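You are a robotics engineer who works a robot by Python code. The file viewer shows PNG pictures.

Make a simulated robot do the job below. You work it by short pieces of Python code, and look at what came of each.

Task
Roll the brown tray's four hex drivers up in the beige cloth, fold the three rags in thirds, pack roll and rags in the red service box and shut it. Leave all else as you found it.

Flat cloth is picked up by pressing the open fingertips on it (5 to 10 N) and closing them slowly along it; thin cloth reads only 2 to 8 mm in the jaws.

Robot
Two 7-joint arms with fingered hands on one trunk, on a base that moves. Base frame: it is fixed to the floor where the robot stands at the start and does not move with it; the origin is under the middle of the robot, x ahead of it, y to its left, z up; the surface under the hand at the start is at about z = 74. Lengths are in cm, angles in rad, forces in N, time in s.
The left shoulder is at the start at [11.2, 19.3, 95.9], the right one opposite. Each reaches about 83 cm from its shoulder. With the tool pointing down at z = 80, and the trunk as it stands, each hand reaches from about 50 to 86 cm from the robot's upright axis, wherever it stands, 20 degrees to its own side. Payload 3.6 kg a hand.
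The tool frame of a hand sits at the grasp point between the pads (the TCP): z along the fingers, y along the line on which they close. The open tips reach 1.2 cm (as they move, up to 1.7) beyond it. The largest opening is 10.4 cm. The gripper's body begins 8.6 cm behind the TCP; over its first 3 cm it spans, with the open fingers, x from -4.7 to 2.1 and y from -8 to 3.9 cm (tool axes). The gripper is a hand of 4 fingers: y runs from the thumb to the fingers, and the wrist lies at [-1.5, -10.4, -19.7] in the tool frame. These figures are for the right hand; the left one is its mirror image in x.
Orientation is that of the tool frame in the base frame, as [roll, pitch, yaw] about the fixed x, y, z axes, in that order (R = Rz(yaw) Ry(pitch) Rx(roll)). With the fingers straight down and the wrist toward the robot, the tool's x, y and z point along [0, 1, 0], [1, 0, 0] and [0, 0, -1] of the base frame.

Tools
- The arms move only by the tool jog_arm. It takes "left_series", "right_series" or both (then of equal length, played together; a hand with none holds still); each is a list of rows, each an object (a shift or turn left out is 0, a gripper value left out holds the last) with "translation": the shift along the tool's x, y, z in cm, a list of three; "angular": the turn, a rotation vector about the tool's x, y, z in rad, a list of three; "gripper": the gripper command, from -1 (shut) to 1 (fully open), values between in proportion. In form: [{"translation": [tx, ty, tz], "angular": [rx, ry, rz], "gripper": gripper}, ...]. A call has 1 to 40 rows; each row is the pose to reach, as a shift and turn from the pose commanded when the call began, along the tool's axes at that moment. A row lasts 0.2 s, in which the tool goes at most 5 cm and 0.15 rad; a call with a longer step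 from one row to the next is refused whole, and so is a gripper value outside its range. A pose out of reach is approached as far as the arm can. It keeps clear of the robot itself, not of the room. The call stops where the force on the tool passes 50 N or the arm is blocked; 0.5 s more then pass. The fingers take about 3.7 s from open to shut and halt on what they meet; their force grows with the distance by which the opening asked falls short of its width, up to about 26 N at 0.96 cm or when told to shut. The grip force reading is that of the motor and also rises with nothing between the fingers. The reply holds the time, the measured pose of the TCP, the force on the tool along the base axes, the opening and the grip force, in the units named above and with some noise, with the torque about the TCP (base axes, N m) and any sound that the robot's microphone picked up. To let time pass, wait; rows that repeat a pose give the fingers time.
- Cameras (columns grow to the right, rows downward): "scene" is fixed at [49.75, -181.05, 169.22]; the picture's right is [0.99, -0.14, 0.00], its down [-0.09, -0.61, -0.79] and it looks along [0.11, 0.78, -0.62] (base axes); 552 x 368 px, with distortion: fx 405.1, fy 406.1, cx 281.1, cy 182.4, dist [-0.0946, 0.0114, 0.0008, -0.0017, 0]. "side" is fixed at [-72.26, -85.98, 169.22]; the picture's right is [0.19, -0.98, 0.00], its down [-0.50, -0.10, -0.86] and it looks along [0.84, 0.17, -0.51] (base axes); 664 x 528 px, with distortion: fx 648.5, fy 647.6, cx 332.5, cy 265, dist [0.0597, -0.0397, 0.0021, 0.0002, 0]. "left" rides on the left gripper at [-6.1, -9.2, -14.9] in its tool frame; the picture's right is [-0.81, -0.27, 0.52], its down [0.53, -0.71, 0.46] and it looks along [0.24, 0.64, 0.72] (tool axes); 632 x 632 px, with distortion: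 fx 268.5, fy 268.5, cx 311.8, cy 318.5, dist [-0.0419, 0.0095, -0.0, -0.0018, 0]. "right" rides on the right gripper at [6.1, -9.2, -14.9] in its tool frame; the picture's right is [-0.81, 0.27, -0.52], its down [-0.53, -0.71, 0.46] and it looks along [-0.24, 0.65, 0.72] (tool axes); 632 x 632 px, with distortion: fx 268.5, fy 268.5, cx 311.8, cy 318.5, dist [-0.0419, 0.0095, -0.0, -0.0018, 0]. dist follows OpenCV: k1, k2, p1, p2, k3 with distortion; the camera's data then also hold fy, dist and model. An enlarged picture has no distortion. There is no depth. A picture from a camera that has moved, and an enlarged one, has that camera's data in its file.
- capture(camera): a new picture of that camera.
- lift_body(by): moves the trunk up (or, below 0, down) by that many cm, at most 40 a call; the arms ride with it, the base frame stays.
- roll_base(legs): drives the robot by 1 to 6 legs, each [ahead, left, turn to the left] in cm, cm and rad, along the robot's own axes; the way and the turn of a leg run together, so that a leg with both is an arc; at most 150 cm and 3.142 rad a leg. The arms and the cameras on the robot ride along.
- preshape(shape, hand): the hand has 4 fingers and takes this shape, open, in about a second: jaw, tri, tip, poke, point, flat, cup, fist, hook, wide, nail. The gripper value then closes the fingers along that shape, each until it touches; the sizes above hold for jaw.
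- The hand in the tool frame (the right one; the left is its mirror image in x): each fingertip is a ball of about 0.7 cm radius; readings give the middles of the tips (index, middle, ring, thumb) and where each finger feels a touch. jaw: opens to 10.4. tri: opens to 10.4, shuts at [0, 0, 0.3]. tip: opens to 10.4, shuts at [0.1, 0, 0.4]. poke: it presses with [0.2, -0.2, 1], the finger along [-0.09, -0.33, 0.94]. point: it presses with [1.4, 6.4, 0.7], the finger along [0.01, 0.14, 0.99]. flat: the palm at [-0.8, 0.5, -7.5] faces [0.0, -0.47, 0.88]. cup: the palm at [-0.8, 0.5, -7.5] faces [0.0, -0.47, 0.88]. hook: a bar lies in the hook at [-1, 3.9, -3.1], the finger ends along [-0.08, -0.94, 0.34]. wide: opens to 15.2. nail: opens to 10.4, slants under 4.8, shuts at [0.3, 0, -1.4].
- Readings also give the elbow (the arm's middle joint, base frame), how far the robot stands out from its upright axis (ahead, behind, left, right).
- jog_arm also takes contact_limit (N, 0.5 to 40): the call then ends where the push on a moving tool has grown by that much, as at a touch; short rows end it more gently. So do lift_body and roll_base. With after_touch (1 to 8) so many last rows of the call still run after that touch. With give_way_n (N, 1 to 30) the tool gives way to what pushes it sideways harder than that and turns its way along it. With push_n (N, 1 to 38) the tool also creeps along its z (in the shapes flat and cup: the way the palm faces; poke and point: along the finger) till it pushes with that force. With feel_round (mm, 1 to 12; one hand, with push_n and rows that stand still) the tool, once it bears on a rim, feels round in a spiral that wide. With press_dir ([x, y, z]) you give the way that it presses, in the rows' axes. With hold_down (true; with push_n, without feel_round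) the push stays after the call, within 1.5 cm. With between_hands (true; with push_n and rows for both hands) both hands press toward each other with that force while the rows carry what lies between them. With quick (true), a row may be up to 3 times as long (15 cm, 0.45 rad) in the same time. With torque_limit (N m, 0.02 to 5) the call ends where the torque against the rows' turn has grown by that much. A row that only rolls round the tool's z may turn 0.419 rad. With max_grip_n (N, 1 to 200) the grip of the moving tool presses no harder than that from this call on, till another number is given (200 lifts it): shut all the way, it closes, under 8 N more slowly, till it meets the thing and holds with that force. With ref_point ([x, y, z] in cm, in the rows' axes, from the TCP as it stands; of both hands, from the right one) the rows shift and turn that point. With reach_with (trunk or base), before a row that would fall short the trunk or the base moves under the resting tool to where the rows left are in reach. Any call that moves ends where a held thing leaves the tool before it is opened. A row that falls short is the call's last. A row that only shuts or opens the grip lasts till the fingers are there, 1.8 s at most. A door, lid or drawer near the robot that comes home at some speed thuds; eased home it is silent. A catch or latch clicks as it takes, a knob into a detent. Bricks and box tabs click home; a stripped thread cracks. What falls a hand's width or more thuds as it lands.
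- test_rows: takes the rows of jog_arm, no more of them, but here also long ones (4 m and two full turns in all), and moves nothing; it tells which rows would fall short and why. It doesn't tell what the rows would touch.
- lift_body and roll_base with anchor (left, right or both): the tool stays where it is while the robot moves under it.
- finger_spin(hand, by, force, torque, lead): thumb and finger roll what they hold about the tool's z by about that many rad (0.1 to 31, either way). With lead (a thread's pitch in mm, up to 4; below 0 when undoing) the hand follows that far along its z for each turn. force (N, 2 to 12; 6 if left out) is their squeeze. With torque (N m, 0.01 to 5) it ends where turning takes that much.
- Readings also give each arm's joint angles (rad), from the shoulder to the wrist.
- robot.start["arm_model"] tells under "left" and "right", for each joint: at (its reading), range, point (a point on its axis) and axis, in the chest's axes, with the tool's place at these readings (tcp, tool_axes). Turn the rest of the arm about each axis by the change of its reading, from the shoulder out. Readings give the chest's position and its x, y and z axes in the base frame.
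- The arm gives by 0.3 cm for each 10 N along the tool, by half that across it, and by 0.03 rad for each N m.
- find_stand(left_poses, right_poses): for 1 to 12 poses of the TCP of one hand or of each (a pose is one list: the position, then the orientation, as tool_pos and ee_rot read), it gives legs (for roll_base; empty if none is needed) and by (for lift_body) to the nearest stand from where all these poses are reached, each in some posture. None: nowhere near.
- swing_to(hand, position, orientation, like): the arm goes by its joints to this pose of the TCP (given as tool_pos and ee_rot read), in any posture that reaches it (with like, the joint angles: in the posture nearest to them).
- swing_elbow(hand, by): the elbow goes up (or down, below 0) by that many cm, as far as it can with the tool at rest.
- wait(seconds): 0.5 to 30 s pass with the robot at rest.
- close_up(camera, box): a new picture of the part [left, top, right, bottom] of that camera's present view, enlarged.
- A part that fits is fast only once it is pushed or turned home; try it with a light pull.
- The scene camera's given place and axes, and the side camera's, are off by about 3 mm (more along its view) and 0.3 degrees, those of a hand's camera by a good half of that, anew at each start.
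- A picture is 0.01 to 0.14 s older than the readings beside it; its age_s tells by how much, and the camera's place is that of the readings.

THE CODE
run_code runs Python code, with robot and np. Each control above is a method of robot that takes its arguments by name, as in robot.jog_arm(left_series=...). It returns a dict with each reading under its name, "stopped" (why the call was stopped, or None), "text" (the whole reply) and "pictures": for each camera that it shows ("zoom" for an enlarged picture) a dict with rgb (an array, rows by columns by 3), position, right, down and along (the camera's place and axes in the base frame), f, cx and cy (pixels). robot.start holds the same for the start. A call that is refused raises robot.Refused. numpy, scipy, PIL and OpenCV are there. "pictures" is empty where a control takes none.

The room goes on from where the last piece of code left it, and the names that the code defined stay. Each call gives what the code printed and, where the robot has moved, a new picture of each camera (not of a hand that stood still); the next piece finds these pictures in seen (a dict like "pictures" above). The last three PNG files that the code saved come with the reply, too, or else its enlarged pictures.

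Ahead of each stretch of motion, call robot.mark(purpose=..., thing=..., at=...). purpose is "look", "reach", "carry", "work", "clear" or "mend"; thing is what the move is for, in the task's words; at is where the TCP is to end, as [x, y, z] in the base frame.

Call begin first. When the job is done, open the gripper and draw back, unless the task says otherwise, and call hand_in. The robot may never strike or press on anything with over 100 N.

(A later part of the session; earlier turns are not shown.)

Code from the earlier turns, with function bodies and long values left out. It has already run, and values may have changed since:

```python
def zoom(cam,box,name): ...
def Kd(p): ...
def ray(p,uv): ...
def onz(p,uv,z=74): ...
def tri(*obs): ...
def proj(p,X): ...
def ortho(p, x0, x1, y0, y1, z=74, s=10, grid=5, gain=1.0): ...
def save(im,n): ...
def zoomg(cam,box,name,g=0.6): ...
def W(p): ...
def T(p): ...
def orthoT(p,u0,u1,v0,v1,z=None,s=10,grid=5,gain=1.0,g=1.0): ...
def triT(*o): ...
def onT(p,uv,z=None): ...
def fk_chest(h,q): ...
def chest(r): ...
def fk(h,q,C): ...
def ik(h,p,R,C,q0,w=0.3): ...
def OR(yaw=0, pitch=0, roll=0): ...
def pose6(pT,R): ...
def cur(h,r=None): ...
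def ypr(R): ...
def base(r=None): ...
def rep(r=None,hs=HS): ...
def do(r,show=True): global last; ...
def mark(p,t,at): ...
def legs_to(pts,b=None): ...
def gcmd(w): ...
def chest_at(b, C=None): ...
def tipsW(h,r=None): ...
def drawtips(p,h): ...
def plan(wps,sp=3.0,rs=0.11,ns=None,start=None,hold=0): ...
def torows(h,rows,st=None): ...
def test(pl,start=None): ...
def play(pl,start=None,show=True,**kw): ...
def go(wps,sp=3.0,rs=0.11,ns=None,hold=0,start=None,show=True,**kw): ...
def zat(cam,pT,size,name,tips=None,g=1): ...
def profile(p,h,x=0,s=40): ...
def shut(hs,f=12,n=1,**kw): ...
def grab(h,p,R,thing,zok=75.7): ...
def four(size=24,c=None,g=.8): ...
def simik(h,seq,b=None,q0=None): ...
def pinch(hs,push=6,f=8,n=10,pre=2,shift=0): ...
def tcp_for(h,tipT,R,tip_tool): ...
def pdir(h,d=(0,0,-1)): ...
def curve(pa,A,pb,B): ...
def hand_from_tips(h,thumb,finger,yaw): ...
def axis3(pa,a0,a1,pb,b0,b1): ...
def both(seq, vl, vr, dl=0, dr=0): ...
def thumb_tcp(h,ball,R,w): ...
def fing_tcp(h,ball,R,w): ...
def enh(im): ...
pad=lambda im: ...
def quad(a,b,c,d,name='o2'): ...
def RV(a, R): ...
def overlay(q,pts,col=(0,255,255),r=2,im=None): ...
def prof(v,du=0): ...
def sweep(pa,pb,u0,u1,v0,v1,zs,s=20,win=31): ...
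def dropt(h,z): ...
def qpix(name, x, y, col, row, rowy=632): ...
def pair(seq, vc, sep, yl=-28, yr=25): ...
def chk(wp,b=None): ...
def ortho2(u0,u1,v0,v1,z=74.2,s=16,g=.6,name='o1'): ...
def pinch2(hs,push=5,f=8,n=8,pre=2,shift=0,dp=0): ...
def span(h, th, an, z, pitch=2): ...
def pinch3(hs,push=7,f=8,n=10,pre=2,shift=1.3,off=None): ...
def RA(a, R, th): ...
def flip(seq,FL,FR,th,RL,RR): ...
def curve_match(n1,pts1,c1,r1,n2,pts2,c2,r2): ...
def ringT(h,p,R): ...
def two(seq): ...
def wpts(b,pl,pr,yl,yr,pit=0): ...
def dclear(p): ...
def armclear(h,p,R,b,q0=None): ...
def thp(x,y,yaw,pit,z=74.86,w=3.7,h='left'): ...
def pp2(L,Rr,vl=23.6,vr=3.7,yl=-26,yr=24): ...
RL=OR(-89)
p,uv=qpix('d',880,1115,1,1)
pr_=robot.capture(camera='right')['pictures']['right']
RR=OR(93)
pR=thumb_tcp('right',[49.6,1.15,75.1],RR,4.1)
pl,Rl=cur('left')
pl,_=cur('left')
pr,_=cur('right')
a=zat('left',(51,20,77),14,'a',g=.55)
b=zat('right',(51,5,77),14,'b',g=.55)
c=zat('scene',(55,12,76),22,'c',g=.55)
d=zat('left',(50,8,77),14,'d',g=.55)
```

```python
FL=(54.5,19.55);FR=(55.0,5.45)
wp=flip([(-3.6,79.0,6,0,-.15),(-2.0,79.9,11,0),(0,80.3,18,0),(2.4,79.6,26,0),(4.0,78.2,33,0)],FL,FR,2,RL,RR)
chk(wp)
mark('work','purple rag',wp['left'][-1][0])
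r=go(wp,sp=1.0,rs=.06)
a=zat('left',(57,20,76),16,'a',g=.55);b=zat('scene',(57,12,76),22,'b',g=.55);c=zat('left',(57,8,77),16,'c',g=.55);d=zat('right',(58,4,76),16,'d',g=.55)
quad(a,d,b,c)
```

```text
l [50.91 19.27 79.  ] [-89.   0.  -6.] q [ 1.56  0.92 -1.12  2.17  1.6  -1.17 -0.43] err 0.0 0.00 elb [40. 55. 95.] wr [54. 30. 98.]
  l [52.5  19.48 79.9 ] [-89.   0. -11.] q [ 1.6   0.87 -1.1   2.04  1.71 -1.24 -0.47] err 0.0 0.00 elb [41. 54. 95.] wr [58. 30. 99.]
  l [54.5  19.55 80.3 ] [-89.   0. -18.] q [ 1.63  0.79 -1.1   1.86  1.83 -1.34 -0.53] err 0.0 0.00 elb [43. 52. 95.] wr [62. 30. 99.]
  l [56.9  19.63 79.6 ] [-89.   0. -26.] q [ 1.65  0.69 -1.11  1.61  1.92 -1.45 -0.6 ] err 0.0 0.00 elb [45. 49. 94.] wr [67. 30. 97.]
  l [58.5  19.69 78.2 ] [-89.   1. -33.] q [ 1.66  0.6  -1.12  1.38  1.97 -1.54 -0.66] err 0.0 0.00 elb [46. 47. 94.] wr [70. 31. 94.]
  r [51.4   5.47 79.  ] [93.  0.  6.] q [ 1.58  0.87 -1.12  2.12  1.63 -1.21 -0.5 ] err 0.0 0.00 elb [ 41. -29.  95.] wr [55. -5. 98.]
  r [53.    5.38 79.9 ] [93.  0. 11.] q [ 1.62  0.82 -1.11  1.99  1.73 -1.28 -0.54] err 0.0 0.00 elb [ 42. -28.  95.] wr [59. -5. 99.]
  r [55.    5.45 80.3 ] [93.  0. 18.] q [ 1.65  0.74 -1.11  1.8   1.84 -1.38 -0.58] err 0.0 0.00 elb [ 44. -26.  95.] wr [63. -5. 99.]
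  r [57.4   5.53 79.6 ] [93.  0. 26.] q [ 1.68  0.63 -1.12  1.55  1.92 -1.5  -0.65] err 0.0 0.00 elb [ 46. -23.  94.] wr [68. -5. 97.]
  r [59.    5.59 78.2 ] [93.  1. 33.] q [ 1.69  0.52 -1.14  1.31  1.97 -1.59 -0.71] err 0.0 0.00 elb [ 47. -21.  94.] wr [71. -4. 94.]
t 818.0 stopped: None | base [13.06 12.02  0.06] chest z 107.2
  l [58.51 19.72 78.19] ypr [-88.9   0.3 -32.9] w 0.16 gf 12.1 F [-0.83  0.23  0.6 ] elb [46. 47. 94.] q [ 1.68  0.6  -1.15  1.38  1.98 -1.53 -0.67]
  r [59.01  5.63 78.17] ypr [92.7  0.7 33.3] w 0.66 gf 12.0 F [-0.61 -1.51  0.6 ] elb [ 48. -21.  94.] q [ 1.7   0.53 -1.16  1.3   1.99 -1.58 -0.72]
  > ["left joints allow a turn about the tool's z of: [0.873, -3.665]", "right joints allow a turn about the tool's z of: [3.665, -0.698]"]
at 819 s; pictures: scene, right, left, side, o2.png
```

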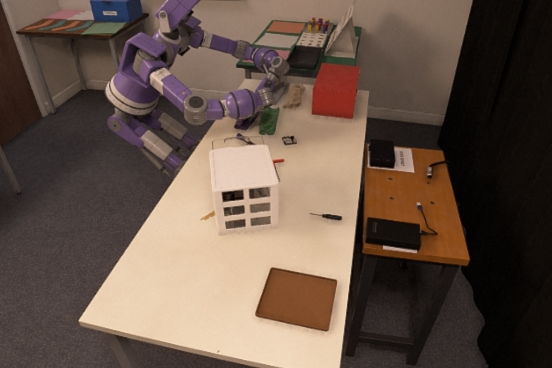

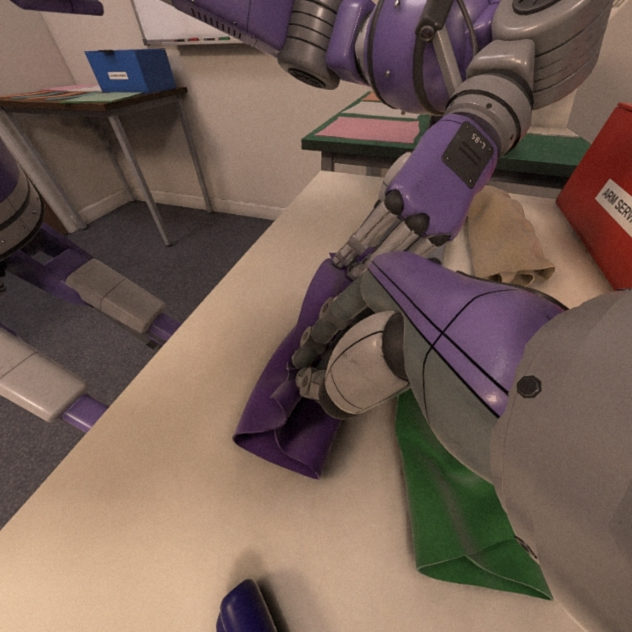

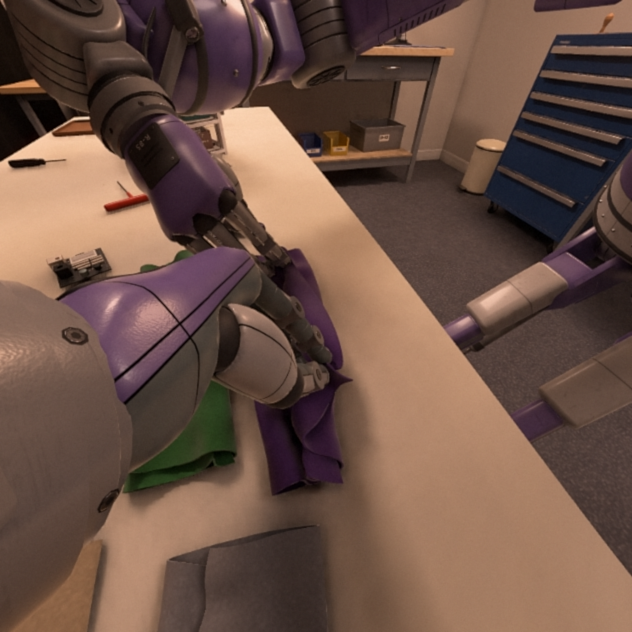

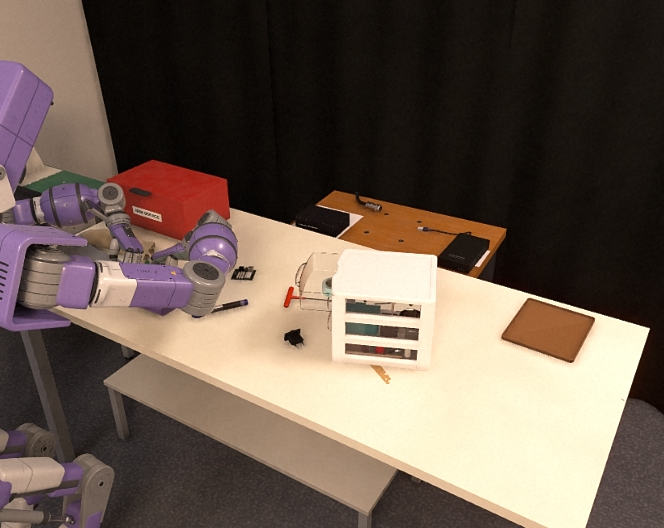

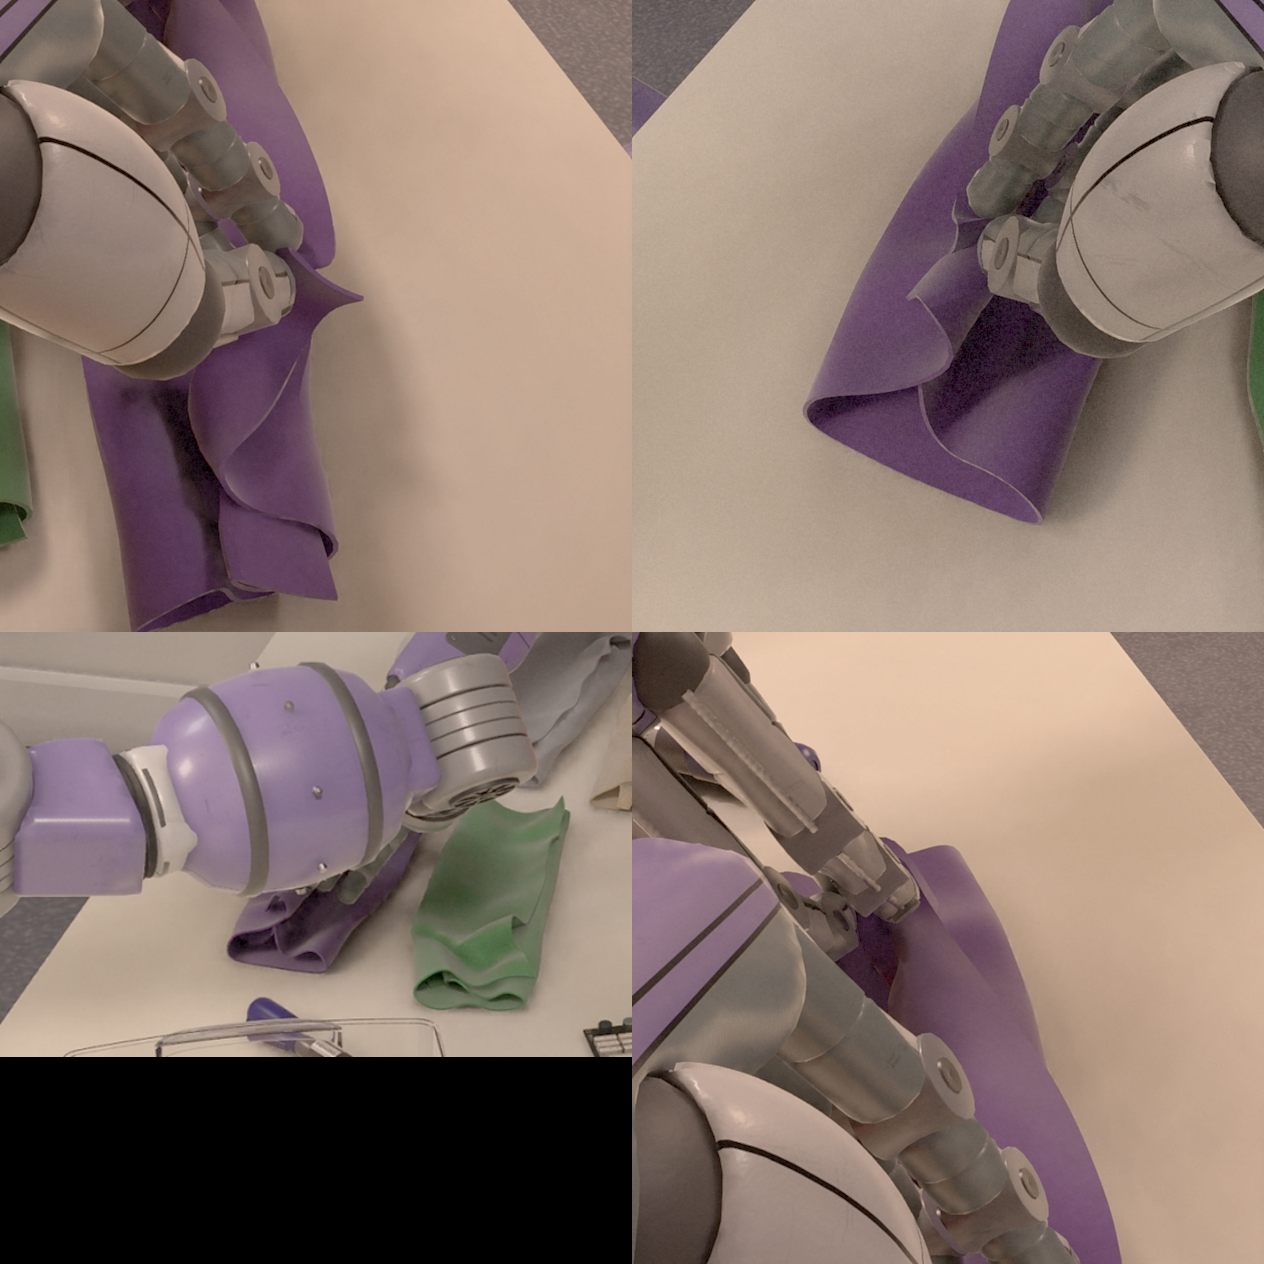

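```python
for n,(x,y),c_,r__,z in [('a',(135,628),0,0,74.6),('a',(337,547),0,0,75.0),('a',(337,598),0,0,74.5),('a',(305,400),0,0,75.0),('a',(85,370),0,0,74.6),('d',(806,410),1,0,74.9),('d',(1040,520),1,0,74.5),('d',(1100,365),1,0,74.6),('d',(935,160),1,0,75.0),('d',(975,105),1,0,75.0),('c',(1040,1040),1,1,75.2)]:
    p,uv=qpix(n,x,y,c_,r__);print(n,x,y,onT(p,uv,z))
print(T(tipsW('left')),T(tipsW('right')))
```

```text
a 135 628 [62.7  25.43 74.6 ]
a 337 547 [58.08 25.15 75.  ]
a 337 598 [58.33 26.   74.5 ]
a 305 400 [57.74 21.79 75.  ]
a 85 370 [63.05 19.38 74.6 ]
d 806 410 [55.26  0.87 74.9 ]
d 1040 520 [61.56  0.53 74.5 ]
d 1100 365 [61.98  4.46 74.6 ]
d 935 160 [55.28  9.05 75.  ]
d 975 105 [55.65 11.67 75.  ]
c 1040 1040 [55.09  9.9  75.2 ]
[[57.74 18.88 78.24]
 [59.22 18.99 77.41]
 [60.78 19.54 76.67]
 [58.42 20.05 78.1 ]] [[58.07  6.64 78.24]
 [59.75  6.29 77.31]
 [61.34  6.2  76.68]
 [59.14  5.31 78.13]]
at 819 s; pictures: none, as the robot has not moved
```

```python
wp={'left':[([56.4,19.65,78.5],RA(33,RL,2),0)],'right':[([58.5,5.6,78.2],RA(33,RR,2),0)]}
mark('work','purple rag',wp['left'][-1][0])
r=go(wp,ns=[5])
a=zat('left',(57,20,76),16,'a',g=.55);b=zat('scene',(57,12,76),22,'b',g=.55);c=zat('right',(57,14,77),16,'c',g=.55);d=zat('right',(58,4,76),16,'d',g=.55)
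quad(a,d,b,c)
```

```text
t 820.3 stopped: None | base [13.05 12.01  0.06] chest z 107.2
  l [56.43 19.62 78.47] ypr [-88.5   0.4 -33.2] w 0.16 gf 11.5 F [-0.22  0.02  0.6 ] elb [45. 48. 94.] q [ 1.64  0.65 -1.14  1.5   1.98 -1.5  -0.61]
  r [58.45  5.6  78.21] ypr [92.7  0.7 33.2] w 0.66 gf 11.7 F [-0.45 -1.66  0.5 ] elb [ 47. -21.  94.] q [ 1.69  0.54 -1.16  1.34  1.98 -1.57 -0.7 ]
  > ["left joints allow a turn about the tool's z of: [1.222, -3.84]", "right joints allow a turn about the tool's z of: [3.665, -0.873]"]
at 823 s; pictures: scene, right, left, side, o2.png
```

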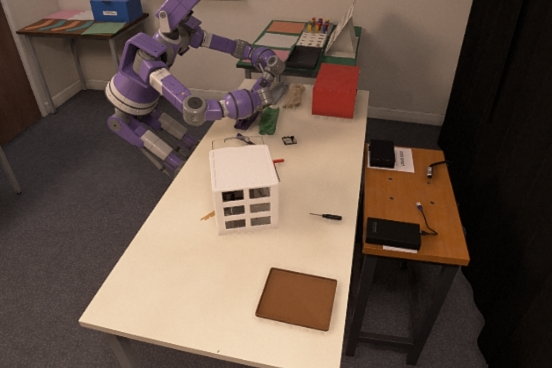

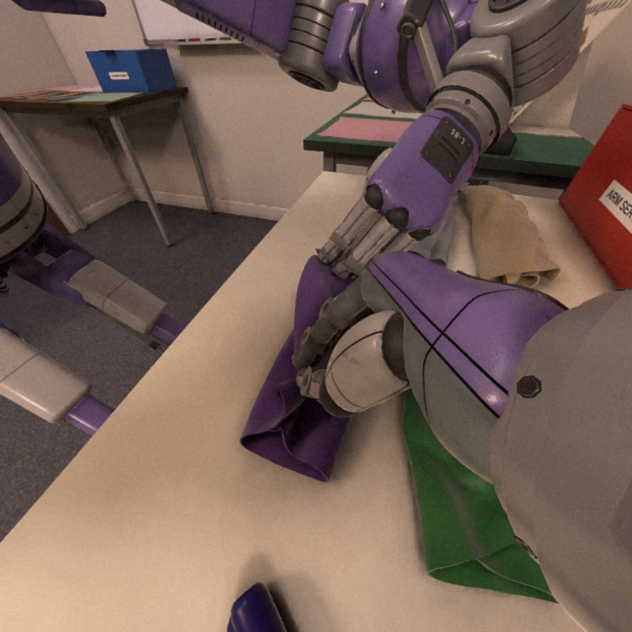

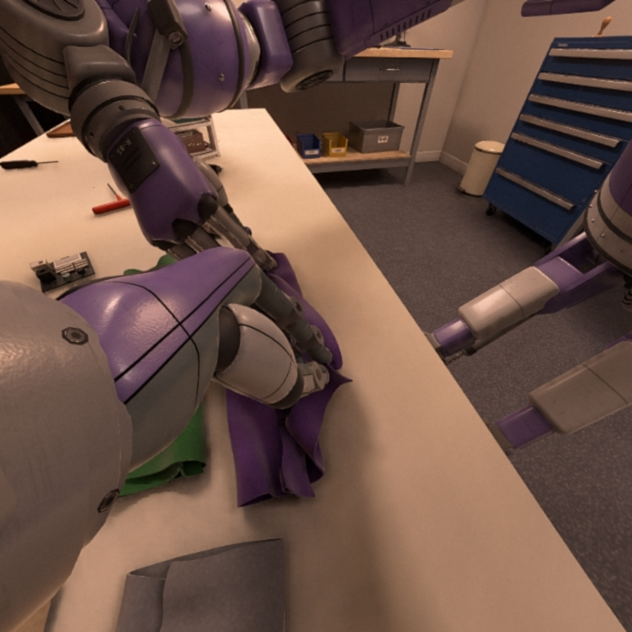

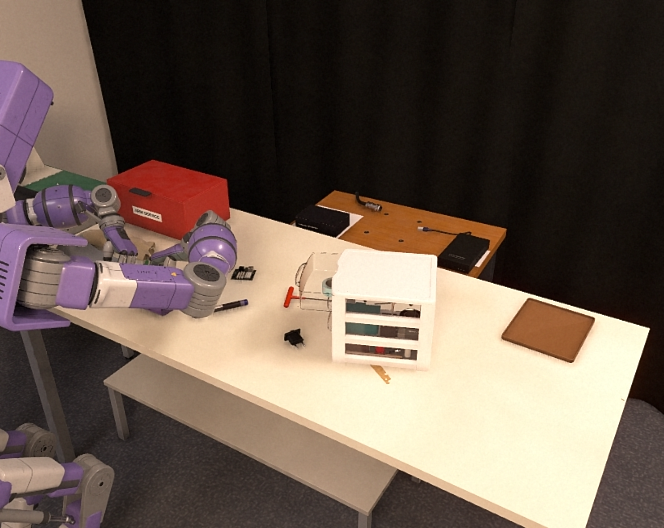

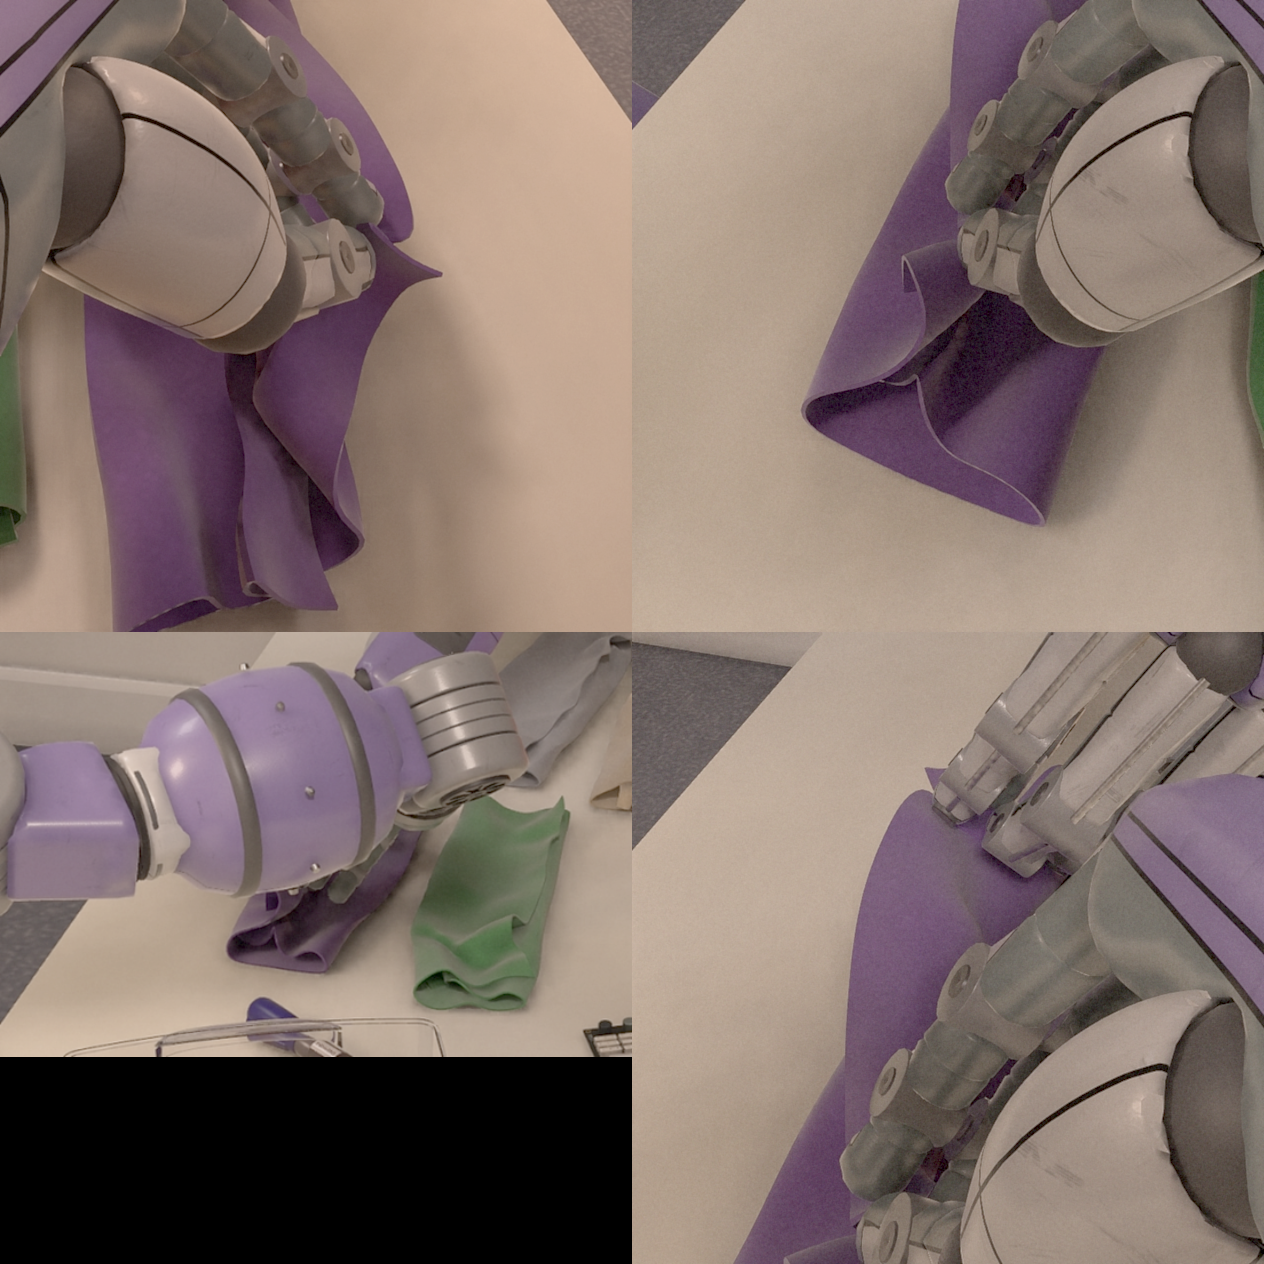

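```python
def LR(seq):
    return {'left':[(a[:3],RA(a[3],RL,2),a[4]) for a,b in seq],'right':[(b[:3],RA(b[3],RR,2),b[4]) for a,b in seq]}
wp=LR([((57.3,19.65,78.3,33,0),(58.9,5.6,78.2,33,0)),((58.0,19.9,78.3,33,1.6),(59.5,5.3,78.3,33,1.6)),((59,20.5,78.7,32,3),(60.4,4.7,78.7,32,3)),((59.8,21.7,80.2,28,4),(61.2,3.5,80.2,28,4)),((59.8,23,83.5,16,4),(61,2,83.5,16,4))])
mark('clear','purple rag',wp['left'][-1][0])
r=go(wp,ns=[2,4,3,3,4])
a=zat('left',(57,17,76),20,'a',g=.5);b=zat('right',(57,8,76),20,'b',g=.5);c=zat('scene',(57,12,76),20,'c',g=.55);d=zat('right',(57,19,76),14,'d',g=.5)
quad(a,b,c,d)
```

```text
t 827.5 stopped: None | base [13.05 12.01  0.06] chest z 107.28
  l [59.73 23.   83.47] ypr [-89.3   0.4 -15.6] w 3.84 gf 0.0 F [-0.43 -0.27  0.4 ] elb [44. 51. 97.] q [ 1.73  0.78 -1.06  1.67  1.9  -1.45 -0.67]
  r [60.99  1.99 83.47] ypr [93.  -0.1 15.7] w 3.89 gf 0.0 F [-0.48 -0.71  0.7 ] elb [ 46. -25.  97.] q [ 1.76  0.7  -1.07  1.57  1.89 -1.52 -0.73]
  > ["left joints allow a turn about the tool's z of: [2.269, -3.84]", "right joints allow a turn about the tool's z of: [4.014, -2.094]"]
at 827 s; pictures: scene, right, left, side, o2.png
```

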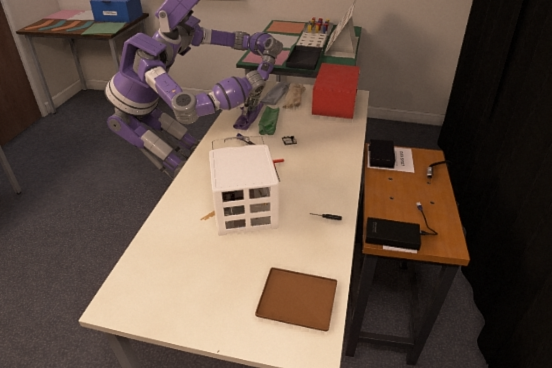

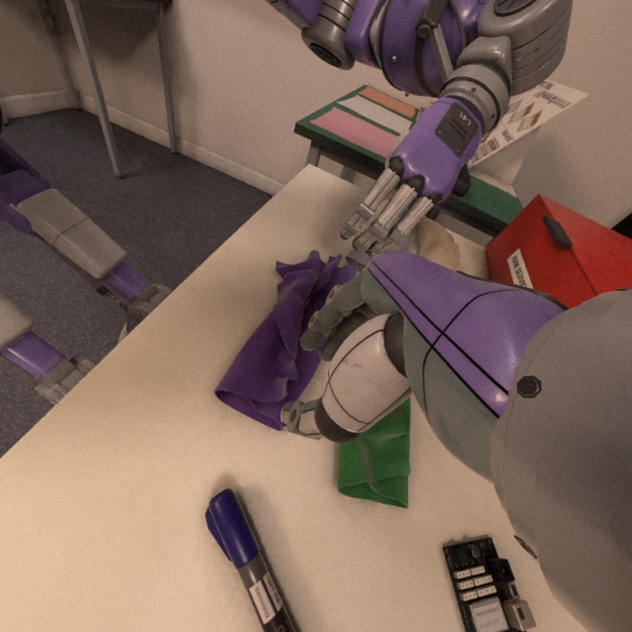

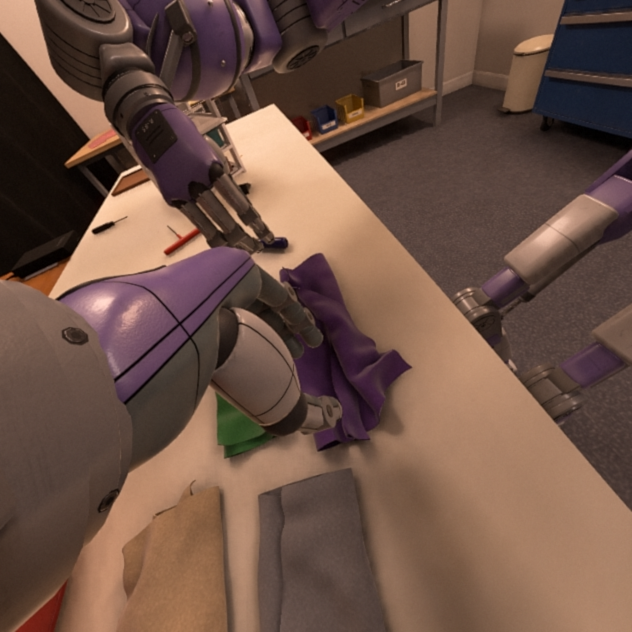

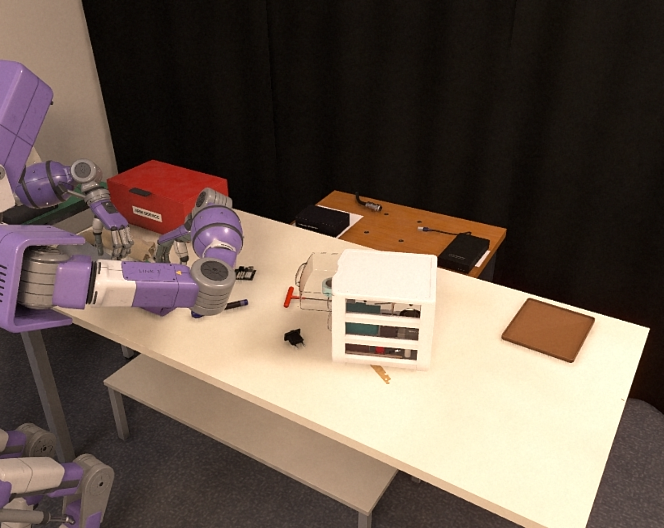

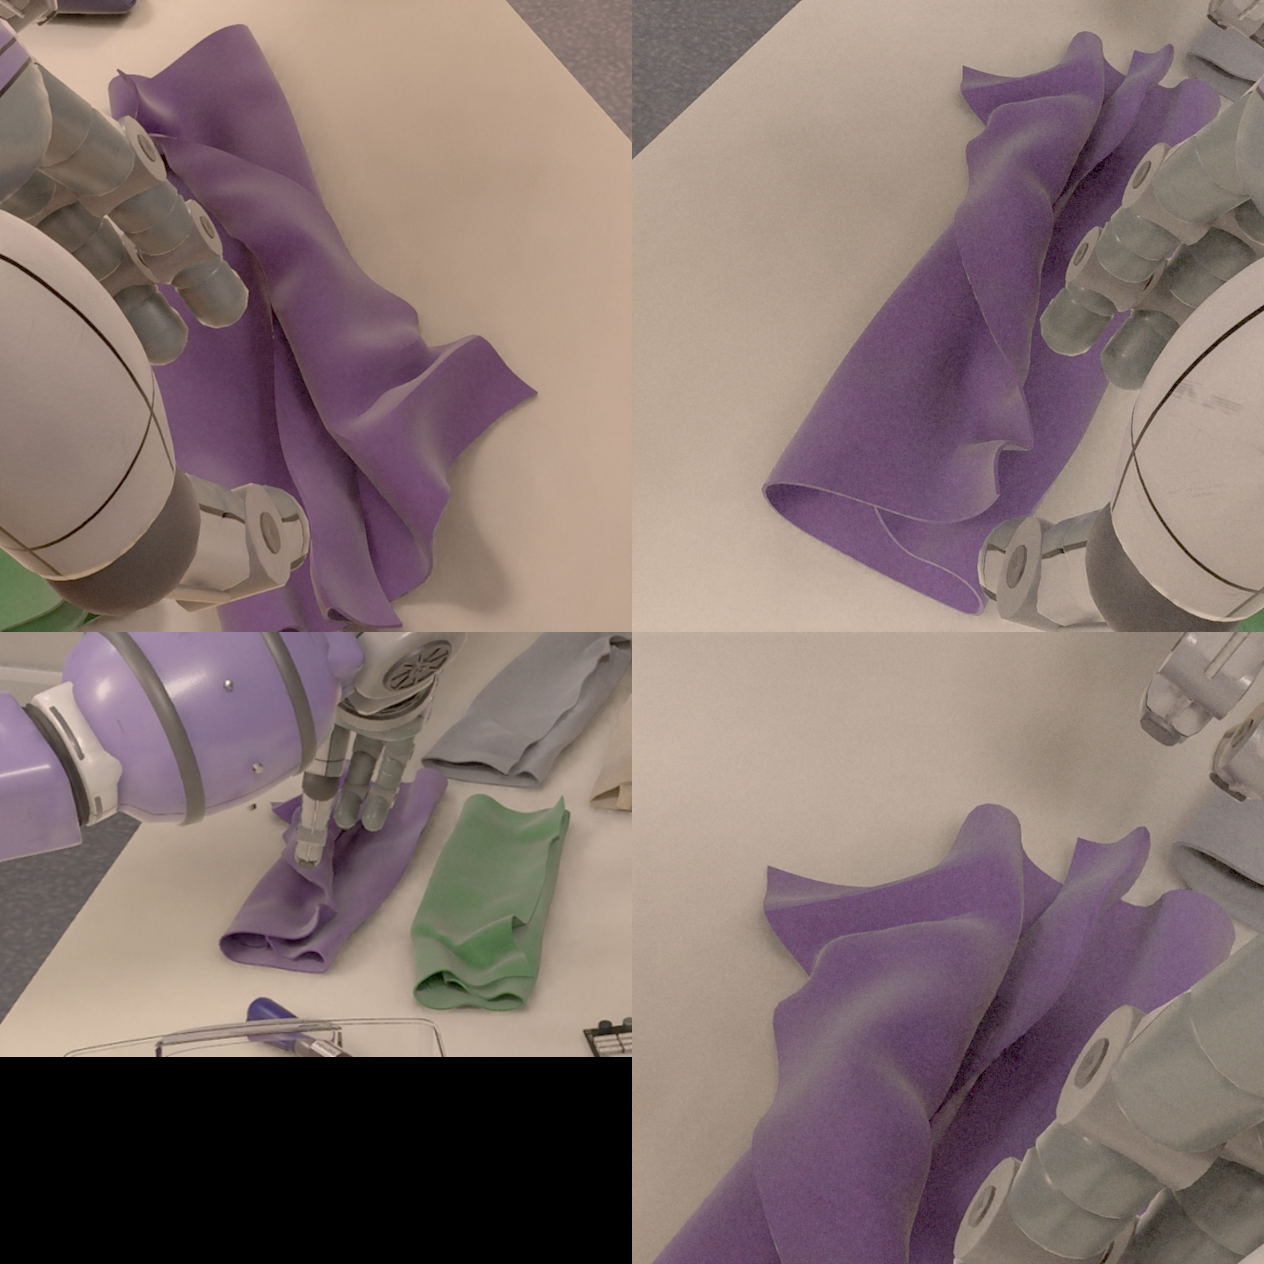

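```python
print('L tip',triT(qpix('a',537,393,0,0),qpix('d',769,866,1,1)))
print('L edge 2',triT(qpix('a',481,336,0,0),qpix('d',765,910,1,1)))
print('L side top',triT(qpix('a',447,490,0,0),qpix('d',985,805,1,1)))
print('crest',triT(qpix('a',335,435,0,0),qpix('d',1012,915,1,1)))
edgeA=[(481,336),(435,348),(418,335),(410,305),(375,283),(345,243),(315,195),(265,168),(210,147),(160,135)]
edgeB=[(965,95),(985,125),(995,110),(968,148),(967,190),(956,215),(960,260),(978,310),(1000,360),(1020,390),(1032,445),(1003,450),(997,500)]
curve_match('a',edgeA[1:],0,0,'b',edgeB,1,0)
crestB=[(1102,100),(1085,160),(1055,205),(1045,260),(1035,330),(1025,385)]
curve_match('a',[(320,410),(295,355),(272,305),(262,265),(225,232),(195,195)],0,0,'b',crestB,1,0)
ortho2(48,70,-4,30,z=75.5,s=17,g=.5)
```

```text
L tip (array([51.77, 21.27, 73.99]), array([0.08, 0.08]))
L edge 2 (array([52.5 , 19.15, 74.63]), array([0.08, 0.08]))
L side top (array([55.8 , 23.88, 76.38]), array([0.16, 0.16]))
crest (array([57.8 , 21.06, 76.  ]), array([0.03, 0.03]))
(435, 348) [([53.8, 18.6, 74.1], 0.01), ([53.7, 18.1, 73.1], 0.1)]
(418, 335) [([54.1, 18.1, 74.4], 0.03), ([54.1, 17.9, 74.0], 0.0), ([53.9, 17.5, 73.3], 0.03)]
(410, 305) [([54.0, 17.5, 75.2], 0.01), ([54.0, 16.9, 74.3], 0.11)]
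(375, 283) [([54.7, 17.0, 76.4], 0.11), ([54.6, 15.6, 74.3], 0.03)]
(345, 243) [([55.0, 14.2, 75.2], 0.01)]
(315, 195) [([55.3, 12.8, 76.5], 0.01)]
(265, 168) [([56.5, 10.1, 75.9], 0.02)]
(210, 147) [([58.1, 8.1, 76.1], 0.01)]
(160, 135) [([59.7, 6.6, 76.4], 0.03)]
(320, 410) [([58.0, 20.3, 76.4], 0.06), ([58.1, 18.0, 71.8], 0.05)]
(295, 355) [([58.1, 19.0, 77.5], 0.07), ([58.1, 16.5, 73.4], 0.06)]
(272, 305) [([58.2, 17.7, 78.5], 0.08), ([58.2, 15.2, 74.9], 0.07)]
(262, 265) []
(225, 232) [([58.6, 14.9, 79.0], 0.0), ([58.6, 14.2, 78.3], 0.01), ([58.7, 12.5, 76.3], 0.01)]
(195, 195) [([59.3, 10.2, 76.2], 0.01)]
at 827 s; pictures: o1.png
```

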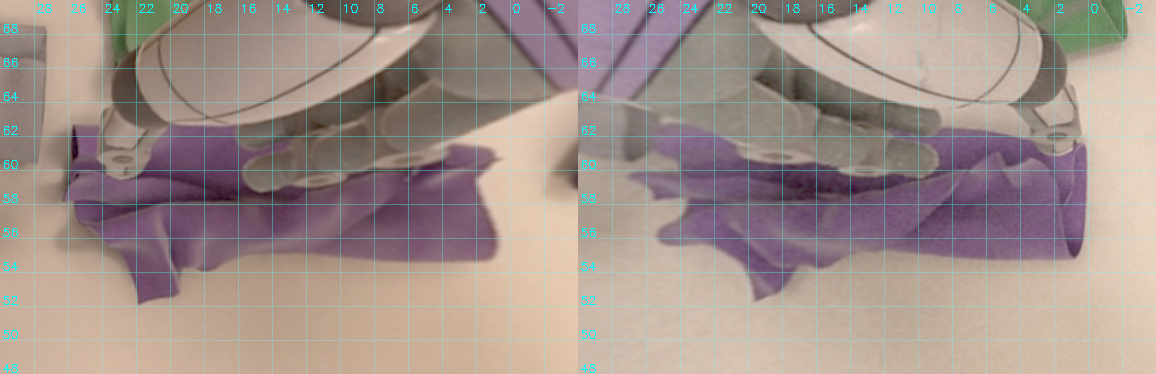

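```python
wp={'left':[thp(57,29,-90,22,81,5.5),thp(55.0,27.0,-90,30,76.5,5.5),thp(55.0,26.0,-90,30,75.05,5.5)]}
chk(wp)
mark('mend','purple rag',wp['left'][-1][0])
r=go(wp,sp=1.8,rs=.1)
a=zat('left',(55,22,75),12,'a',g=.45);b=zat('right',(55,22,75),14,'b',g=.5)
save(np.hstack([a['im'],b['im']]),'s1');print(T(tipsW('left')))
```

```text
l [57.   25.9  82.61] [-90.  22.  -0.] q [ 1.36  1.11 -0.85  1.91  2.14 -1.06 -1.13] err 0.0 0.00 elb [34. 58. 96.] wr [59. 43. 97.]
  l [55.   24.15 78.53] [-90.  30.   0.] q [ 1.16  1.1  -0.82  1.89  2.25 -0.96 -1.36] err 0.0 0.00 elb [32. 58. 93.] wr [56. 43. 90.]
  l [55.   23.15 77.08] [-90.  30.   0.] q [ 1.15  1.07 -0.85  1.88  2.22 -0.93 -1.36] err 0.0 0.00 elb [32. 58. 93.] wr [56. 42. 89.]
t 830.1 stopped: None | base [13.05 12.01  0.06] chest z 107.23
  l [54.97 23.13 77.17] ypr [-89.6  29.9  -0.5] w 5.34 gf 0.0 F [-0.89  0.95  0.8 ] elb [32. 58. 92.] q [ 1.15  1.06 -0.84  1.89  2.21 -0.94 -1.35]
  > ["left joints allow a turn about the tool's z of: [2.443, -0.698]"]
[[54.35 20.06 78.54]
 [56.23 19.92 78.45]
 [57.66 20.16 78.88]
 [55.04 26.02 75.15]]
at 830 s; pictures: scene, left, side, s1.png
```

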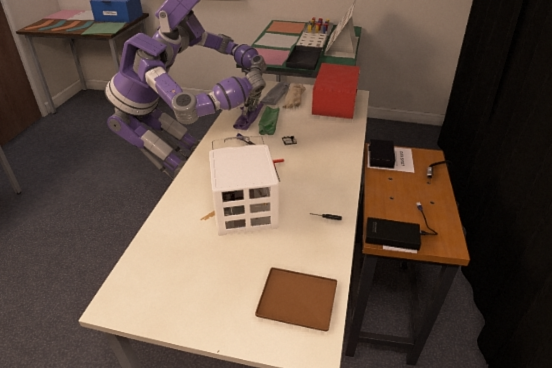

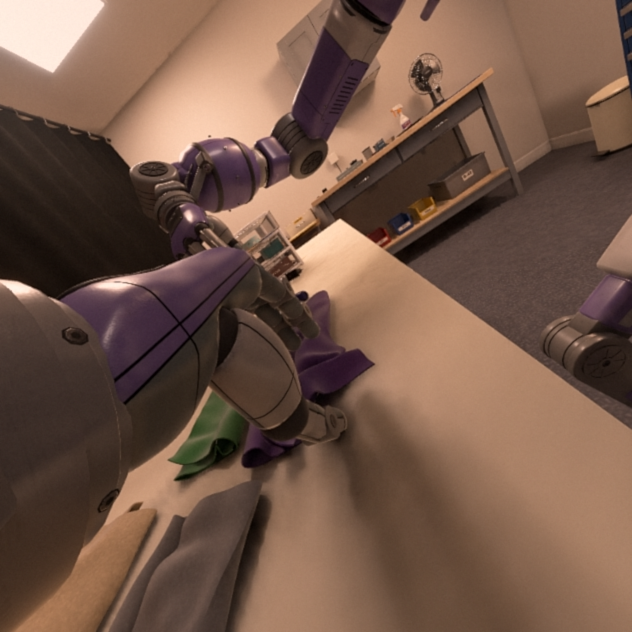

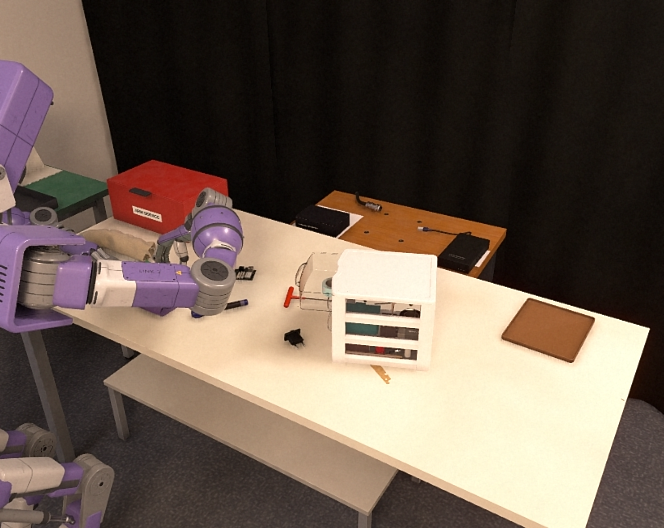

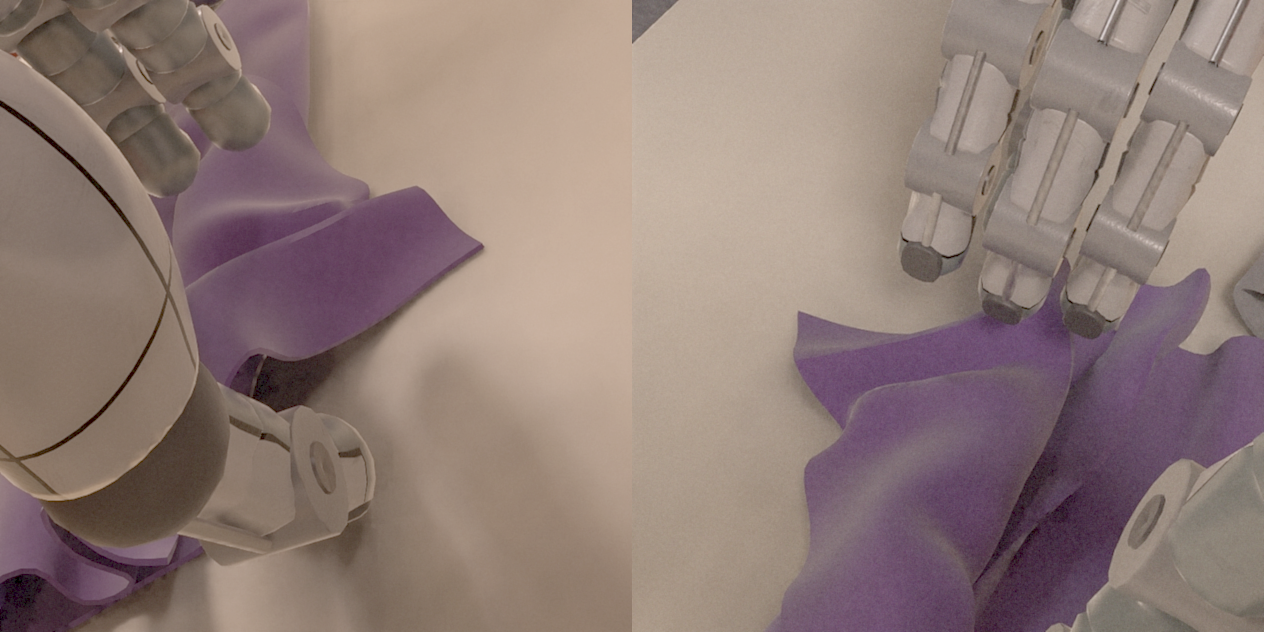

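```python
curve_match('a',[(430,285),(380,318),(330,347),(290,359),(255,356)],0,0,'d',[(769,866),(820,880),(870,887),(915,878),(940,863),(957,835),(970,812),(985,805)],1,1)
for x,y in [(252,395),(290,410),(345,355)]:
    p,uv=qpix('a',x,y,0,0);print(onT(p,uv,74.3),onT(p,uv,74.0))
```

```text
(430, 285) [([52.9, 21.5, 74.0], 0.01)]
(380, 318) [([54.0, 21.9, 74.1], 0.02)]
(330, 347) [([55.0, 22.4, 74.5], 0.01)]
(290, 359) [([55.5, 23.0, 75.1], 0.0)]
(255, 356) [([55.7, 23.8, 76.0], 0.01)]
[56.94 22.32 74.3 ] [57.16 21.89 74.  ]
[56.07 23.3  74.3 ] [56.26 22.9  74.  ]
[54.79 22.63 74.3 ] [54.95 22.2  74.  ]
at 830 s; pictures: none, as the robot has not moved
```

```python
wp={'left':[thp(56.15,25.0,-90,30,74.98,5.5),thp(56.0,23.3,-90,30,74.95,5.5),thp(55.3,21.3,-90,30,74.98,5.5),thp(54.9,20.2,-90,30,76.0,5.5),thp(55.4,19.5,-90,30,77.3,5.5)]}
mark('mend','purple rag',wp['left'][-1][0])
r=go(wp,sp=.8)
a=zat('left',(55,19,76),14,'a',g=.45);b=zat('right',(56,17,76),16,'b',g=.5)
save(np.hstack([a['im'],b['im']]),'s1');print(T(tipsW('left')))
```

```text
t 833.0 stopped: None | base [13.05 12.01  0.06] chest z 107.25
  l [55.44 16.7  79.26] ypr [-90.   30.2   0.2] w 5.35 gf 0.1 F [-0.62  0.52  0.6 ] elb [36. 55. 91.] q [ 1.27  0.95 -0.93  1.96  2.05 -0.84 -1.12]
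  > ["left joints allow a turn about the tool's z of: [2.793, -0.524]"]
[[54.8  13.64 80.64]
 [56.68 13.5  80.58]
 [58.11 13.74 81.02]
 [55.54 19.58 77.23]]
at 833 s; pictures: scene, left, side, s1.png
```

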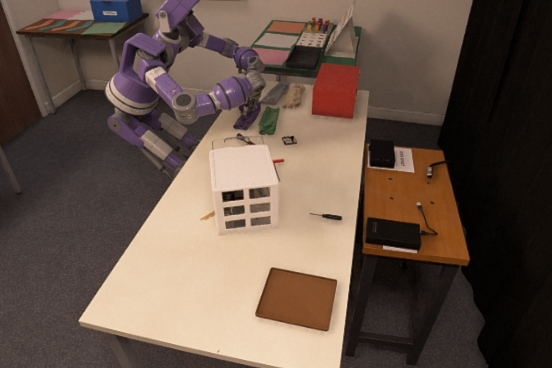

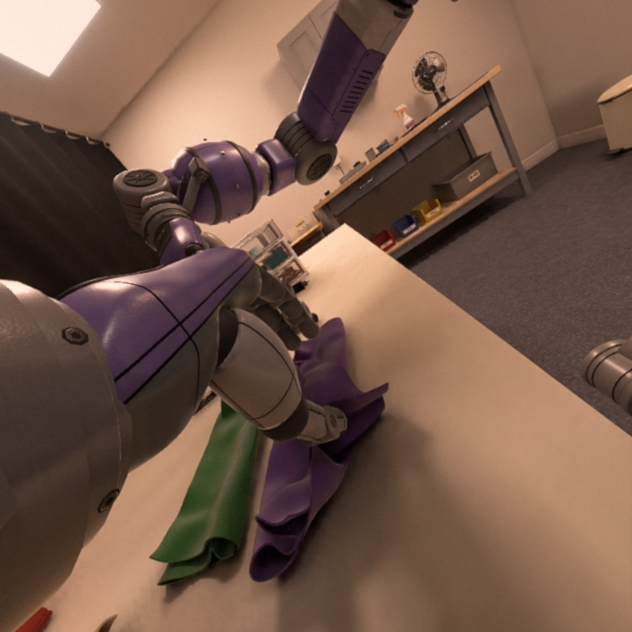

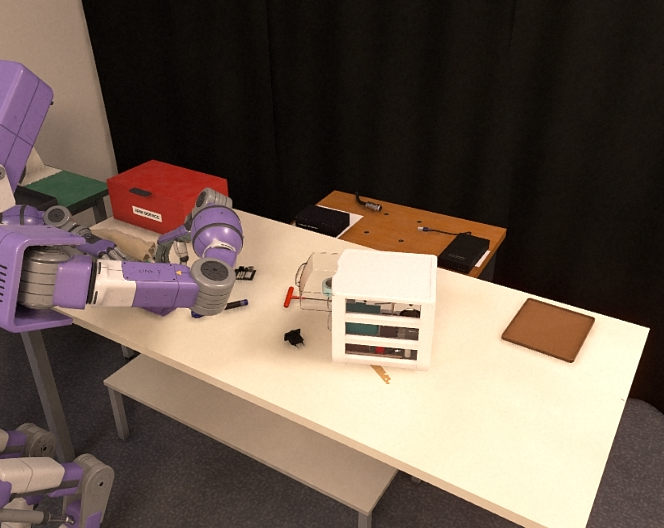

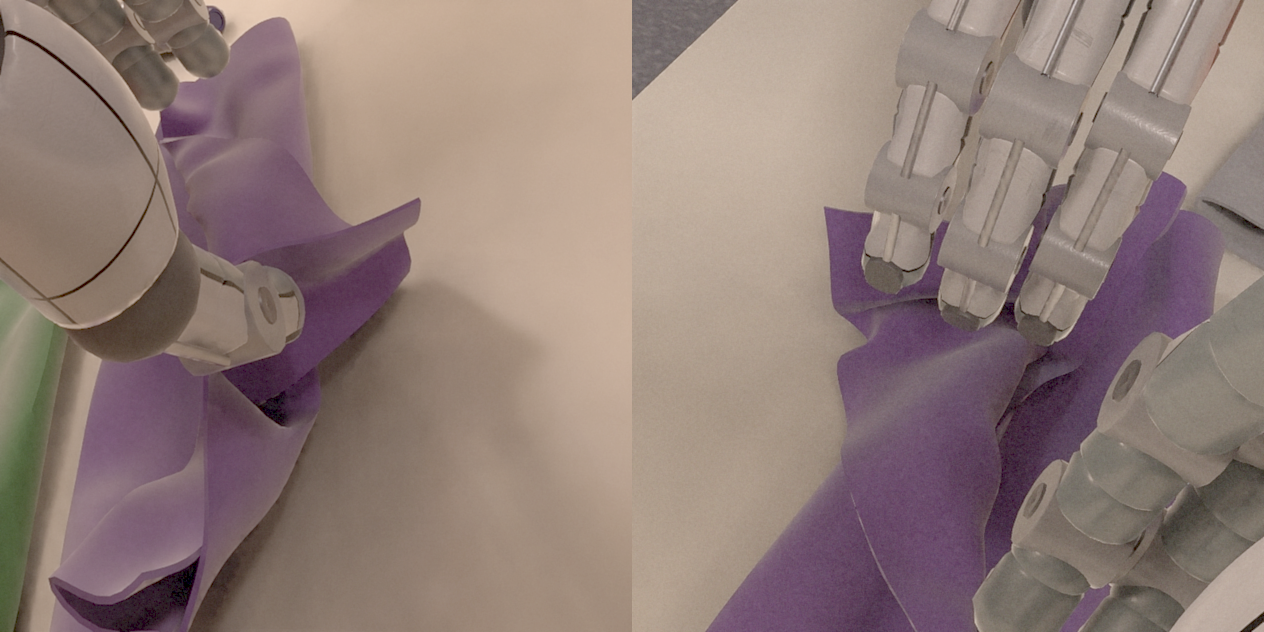

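```python
print('tip',triT(qpix('a',420,199,0,0),qpix('b',825,207,1,0)))
print('base',triT(qpix('a',409,270,0,0),qpix('b',836,307,1,0)))
print('mid',triT(qpix('a',406,235,0,0),qpix('b',830,262,1,0)))
curve_match('a',[(400,208),(380,216),(360,224)],0,0,'b',[(825,207),(870,212),(940,222)],1,0)
c=zat('scene',(55,18,77),12,'c',g=.5);d=zat('side',(55,18,77),16,'d',g=.5)
save(c['im'],'s1');save(d['im'],'s2')
for x,y in [(330,233),(285,248),(245,262),(350,330),(270,395),(50,580),(205,555)]:
    p,uv=qpix('a',x,y,0,0);o,v=ray(p,uv);o=T(o);v=T(v);print((x,y),[(o+v*(vv-o[1])/v[1]).round(1).tolist() for vv in (18.3,19.3)])
```

```text
tip (array([51.7 , 18.19, 76.58]), array([0.08, 0.08]))
base (array([52.97, 17.37, 74.27]), array([0.07, 0.07]))
mid (array([52.46, 17.62, 75.45]), array([0.05, 0.05]))
(400, 208) [([52.1, 18.2, 76.7], 0.0)]
(380, 216) [([52.6, 18.3, 76.8], 0.0)]
(360, 224) [([53.0, 18.4, 76.9], 0.0)]
(330, 233) [[53.7, 18.3, 77.0], [53.4, 19.3, 77.8]]
(285, 248) [[54.8, 18.3, 77.3], [54.4, 19.3, 78.0]]
(245, 262) [[55.8, 18.3, 77.5], [55.4, 19.3, 78.2]]
(350, 330) [[54.9, 18.3, 74.3], [54.5, 19.3, 75.2]]
(270, 395) [[57.8, 18.3, 73.6], [57.2, 19.3, 74.6]]
(50, 580) [[67.5, 18.3, 70.9], [66.2, 19.3, 72.1]]
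(205, 555) [[63.0, 18.3, 69.3], [62.0, 19.3, 70.6]]
at 833 s; pictures: s1.png, s2.png
```

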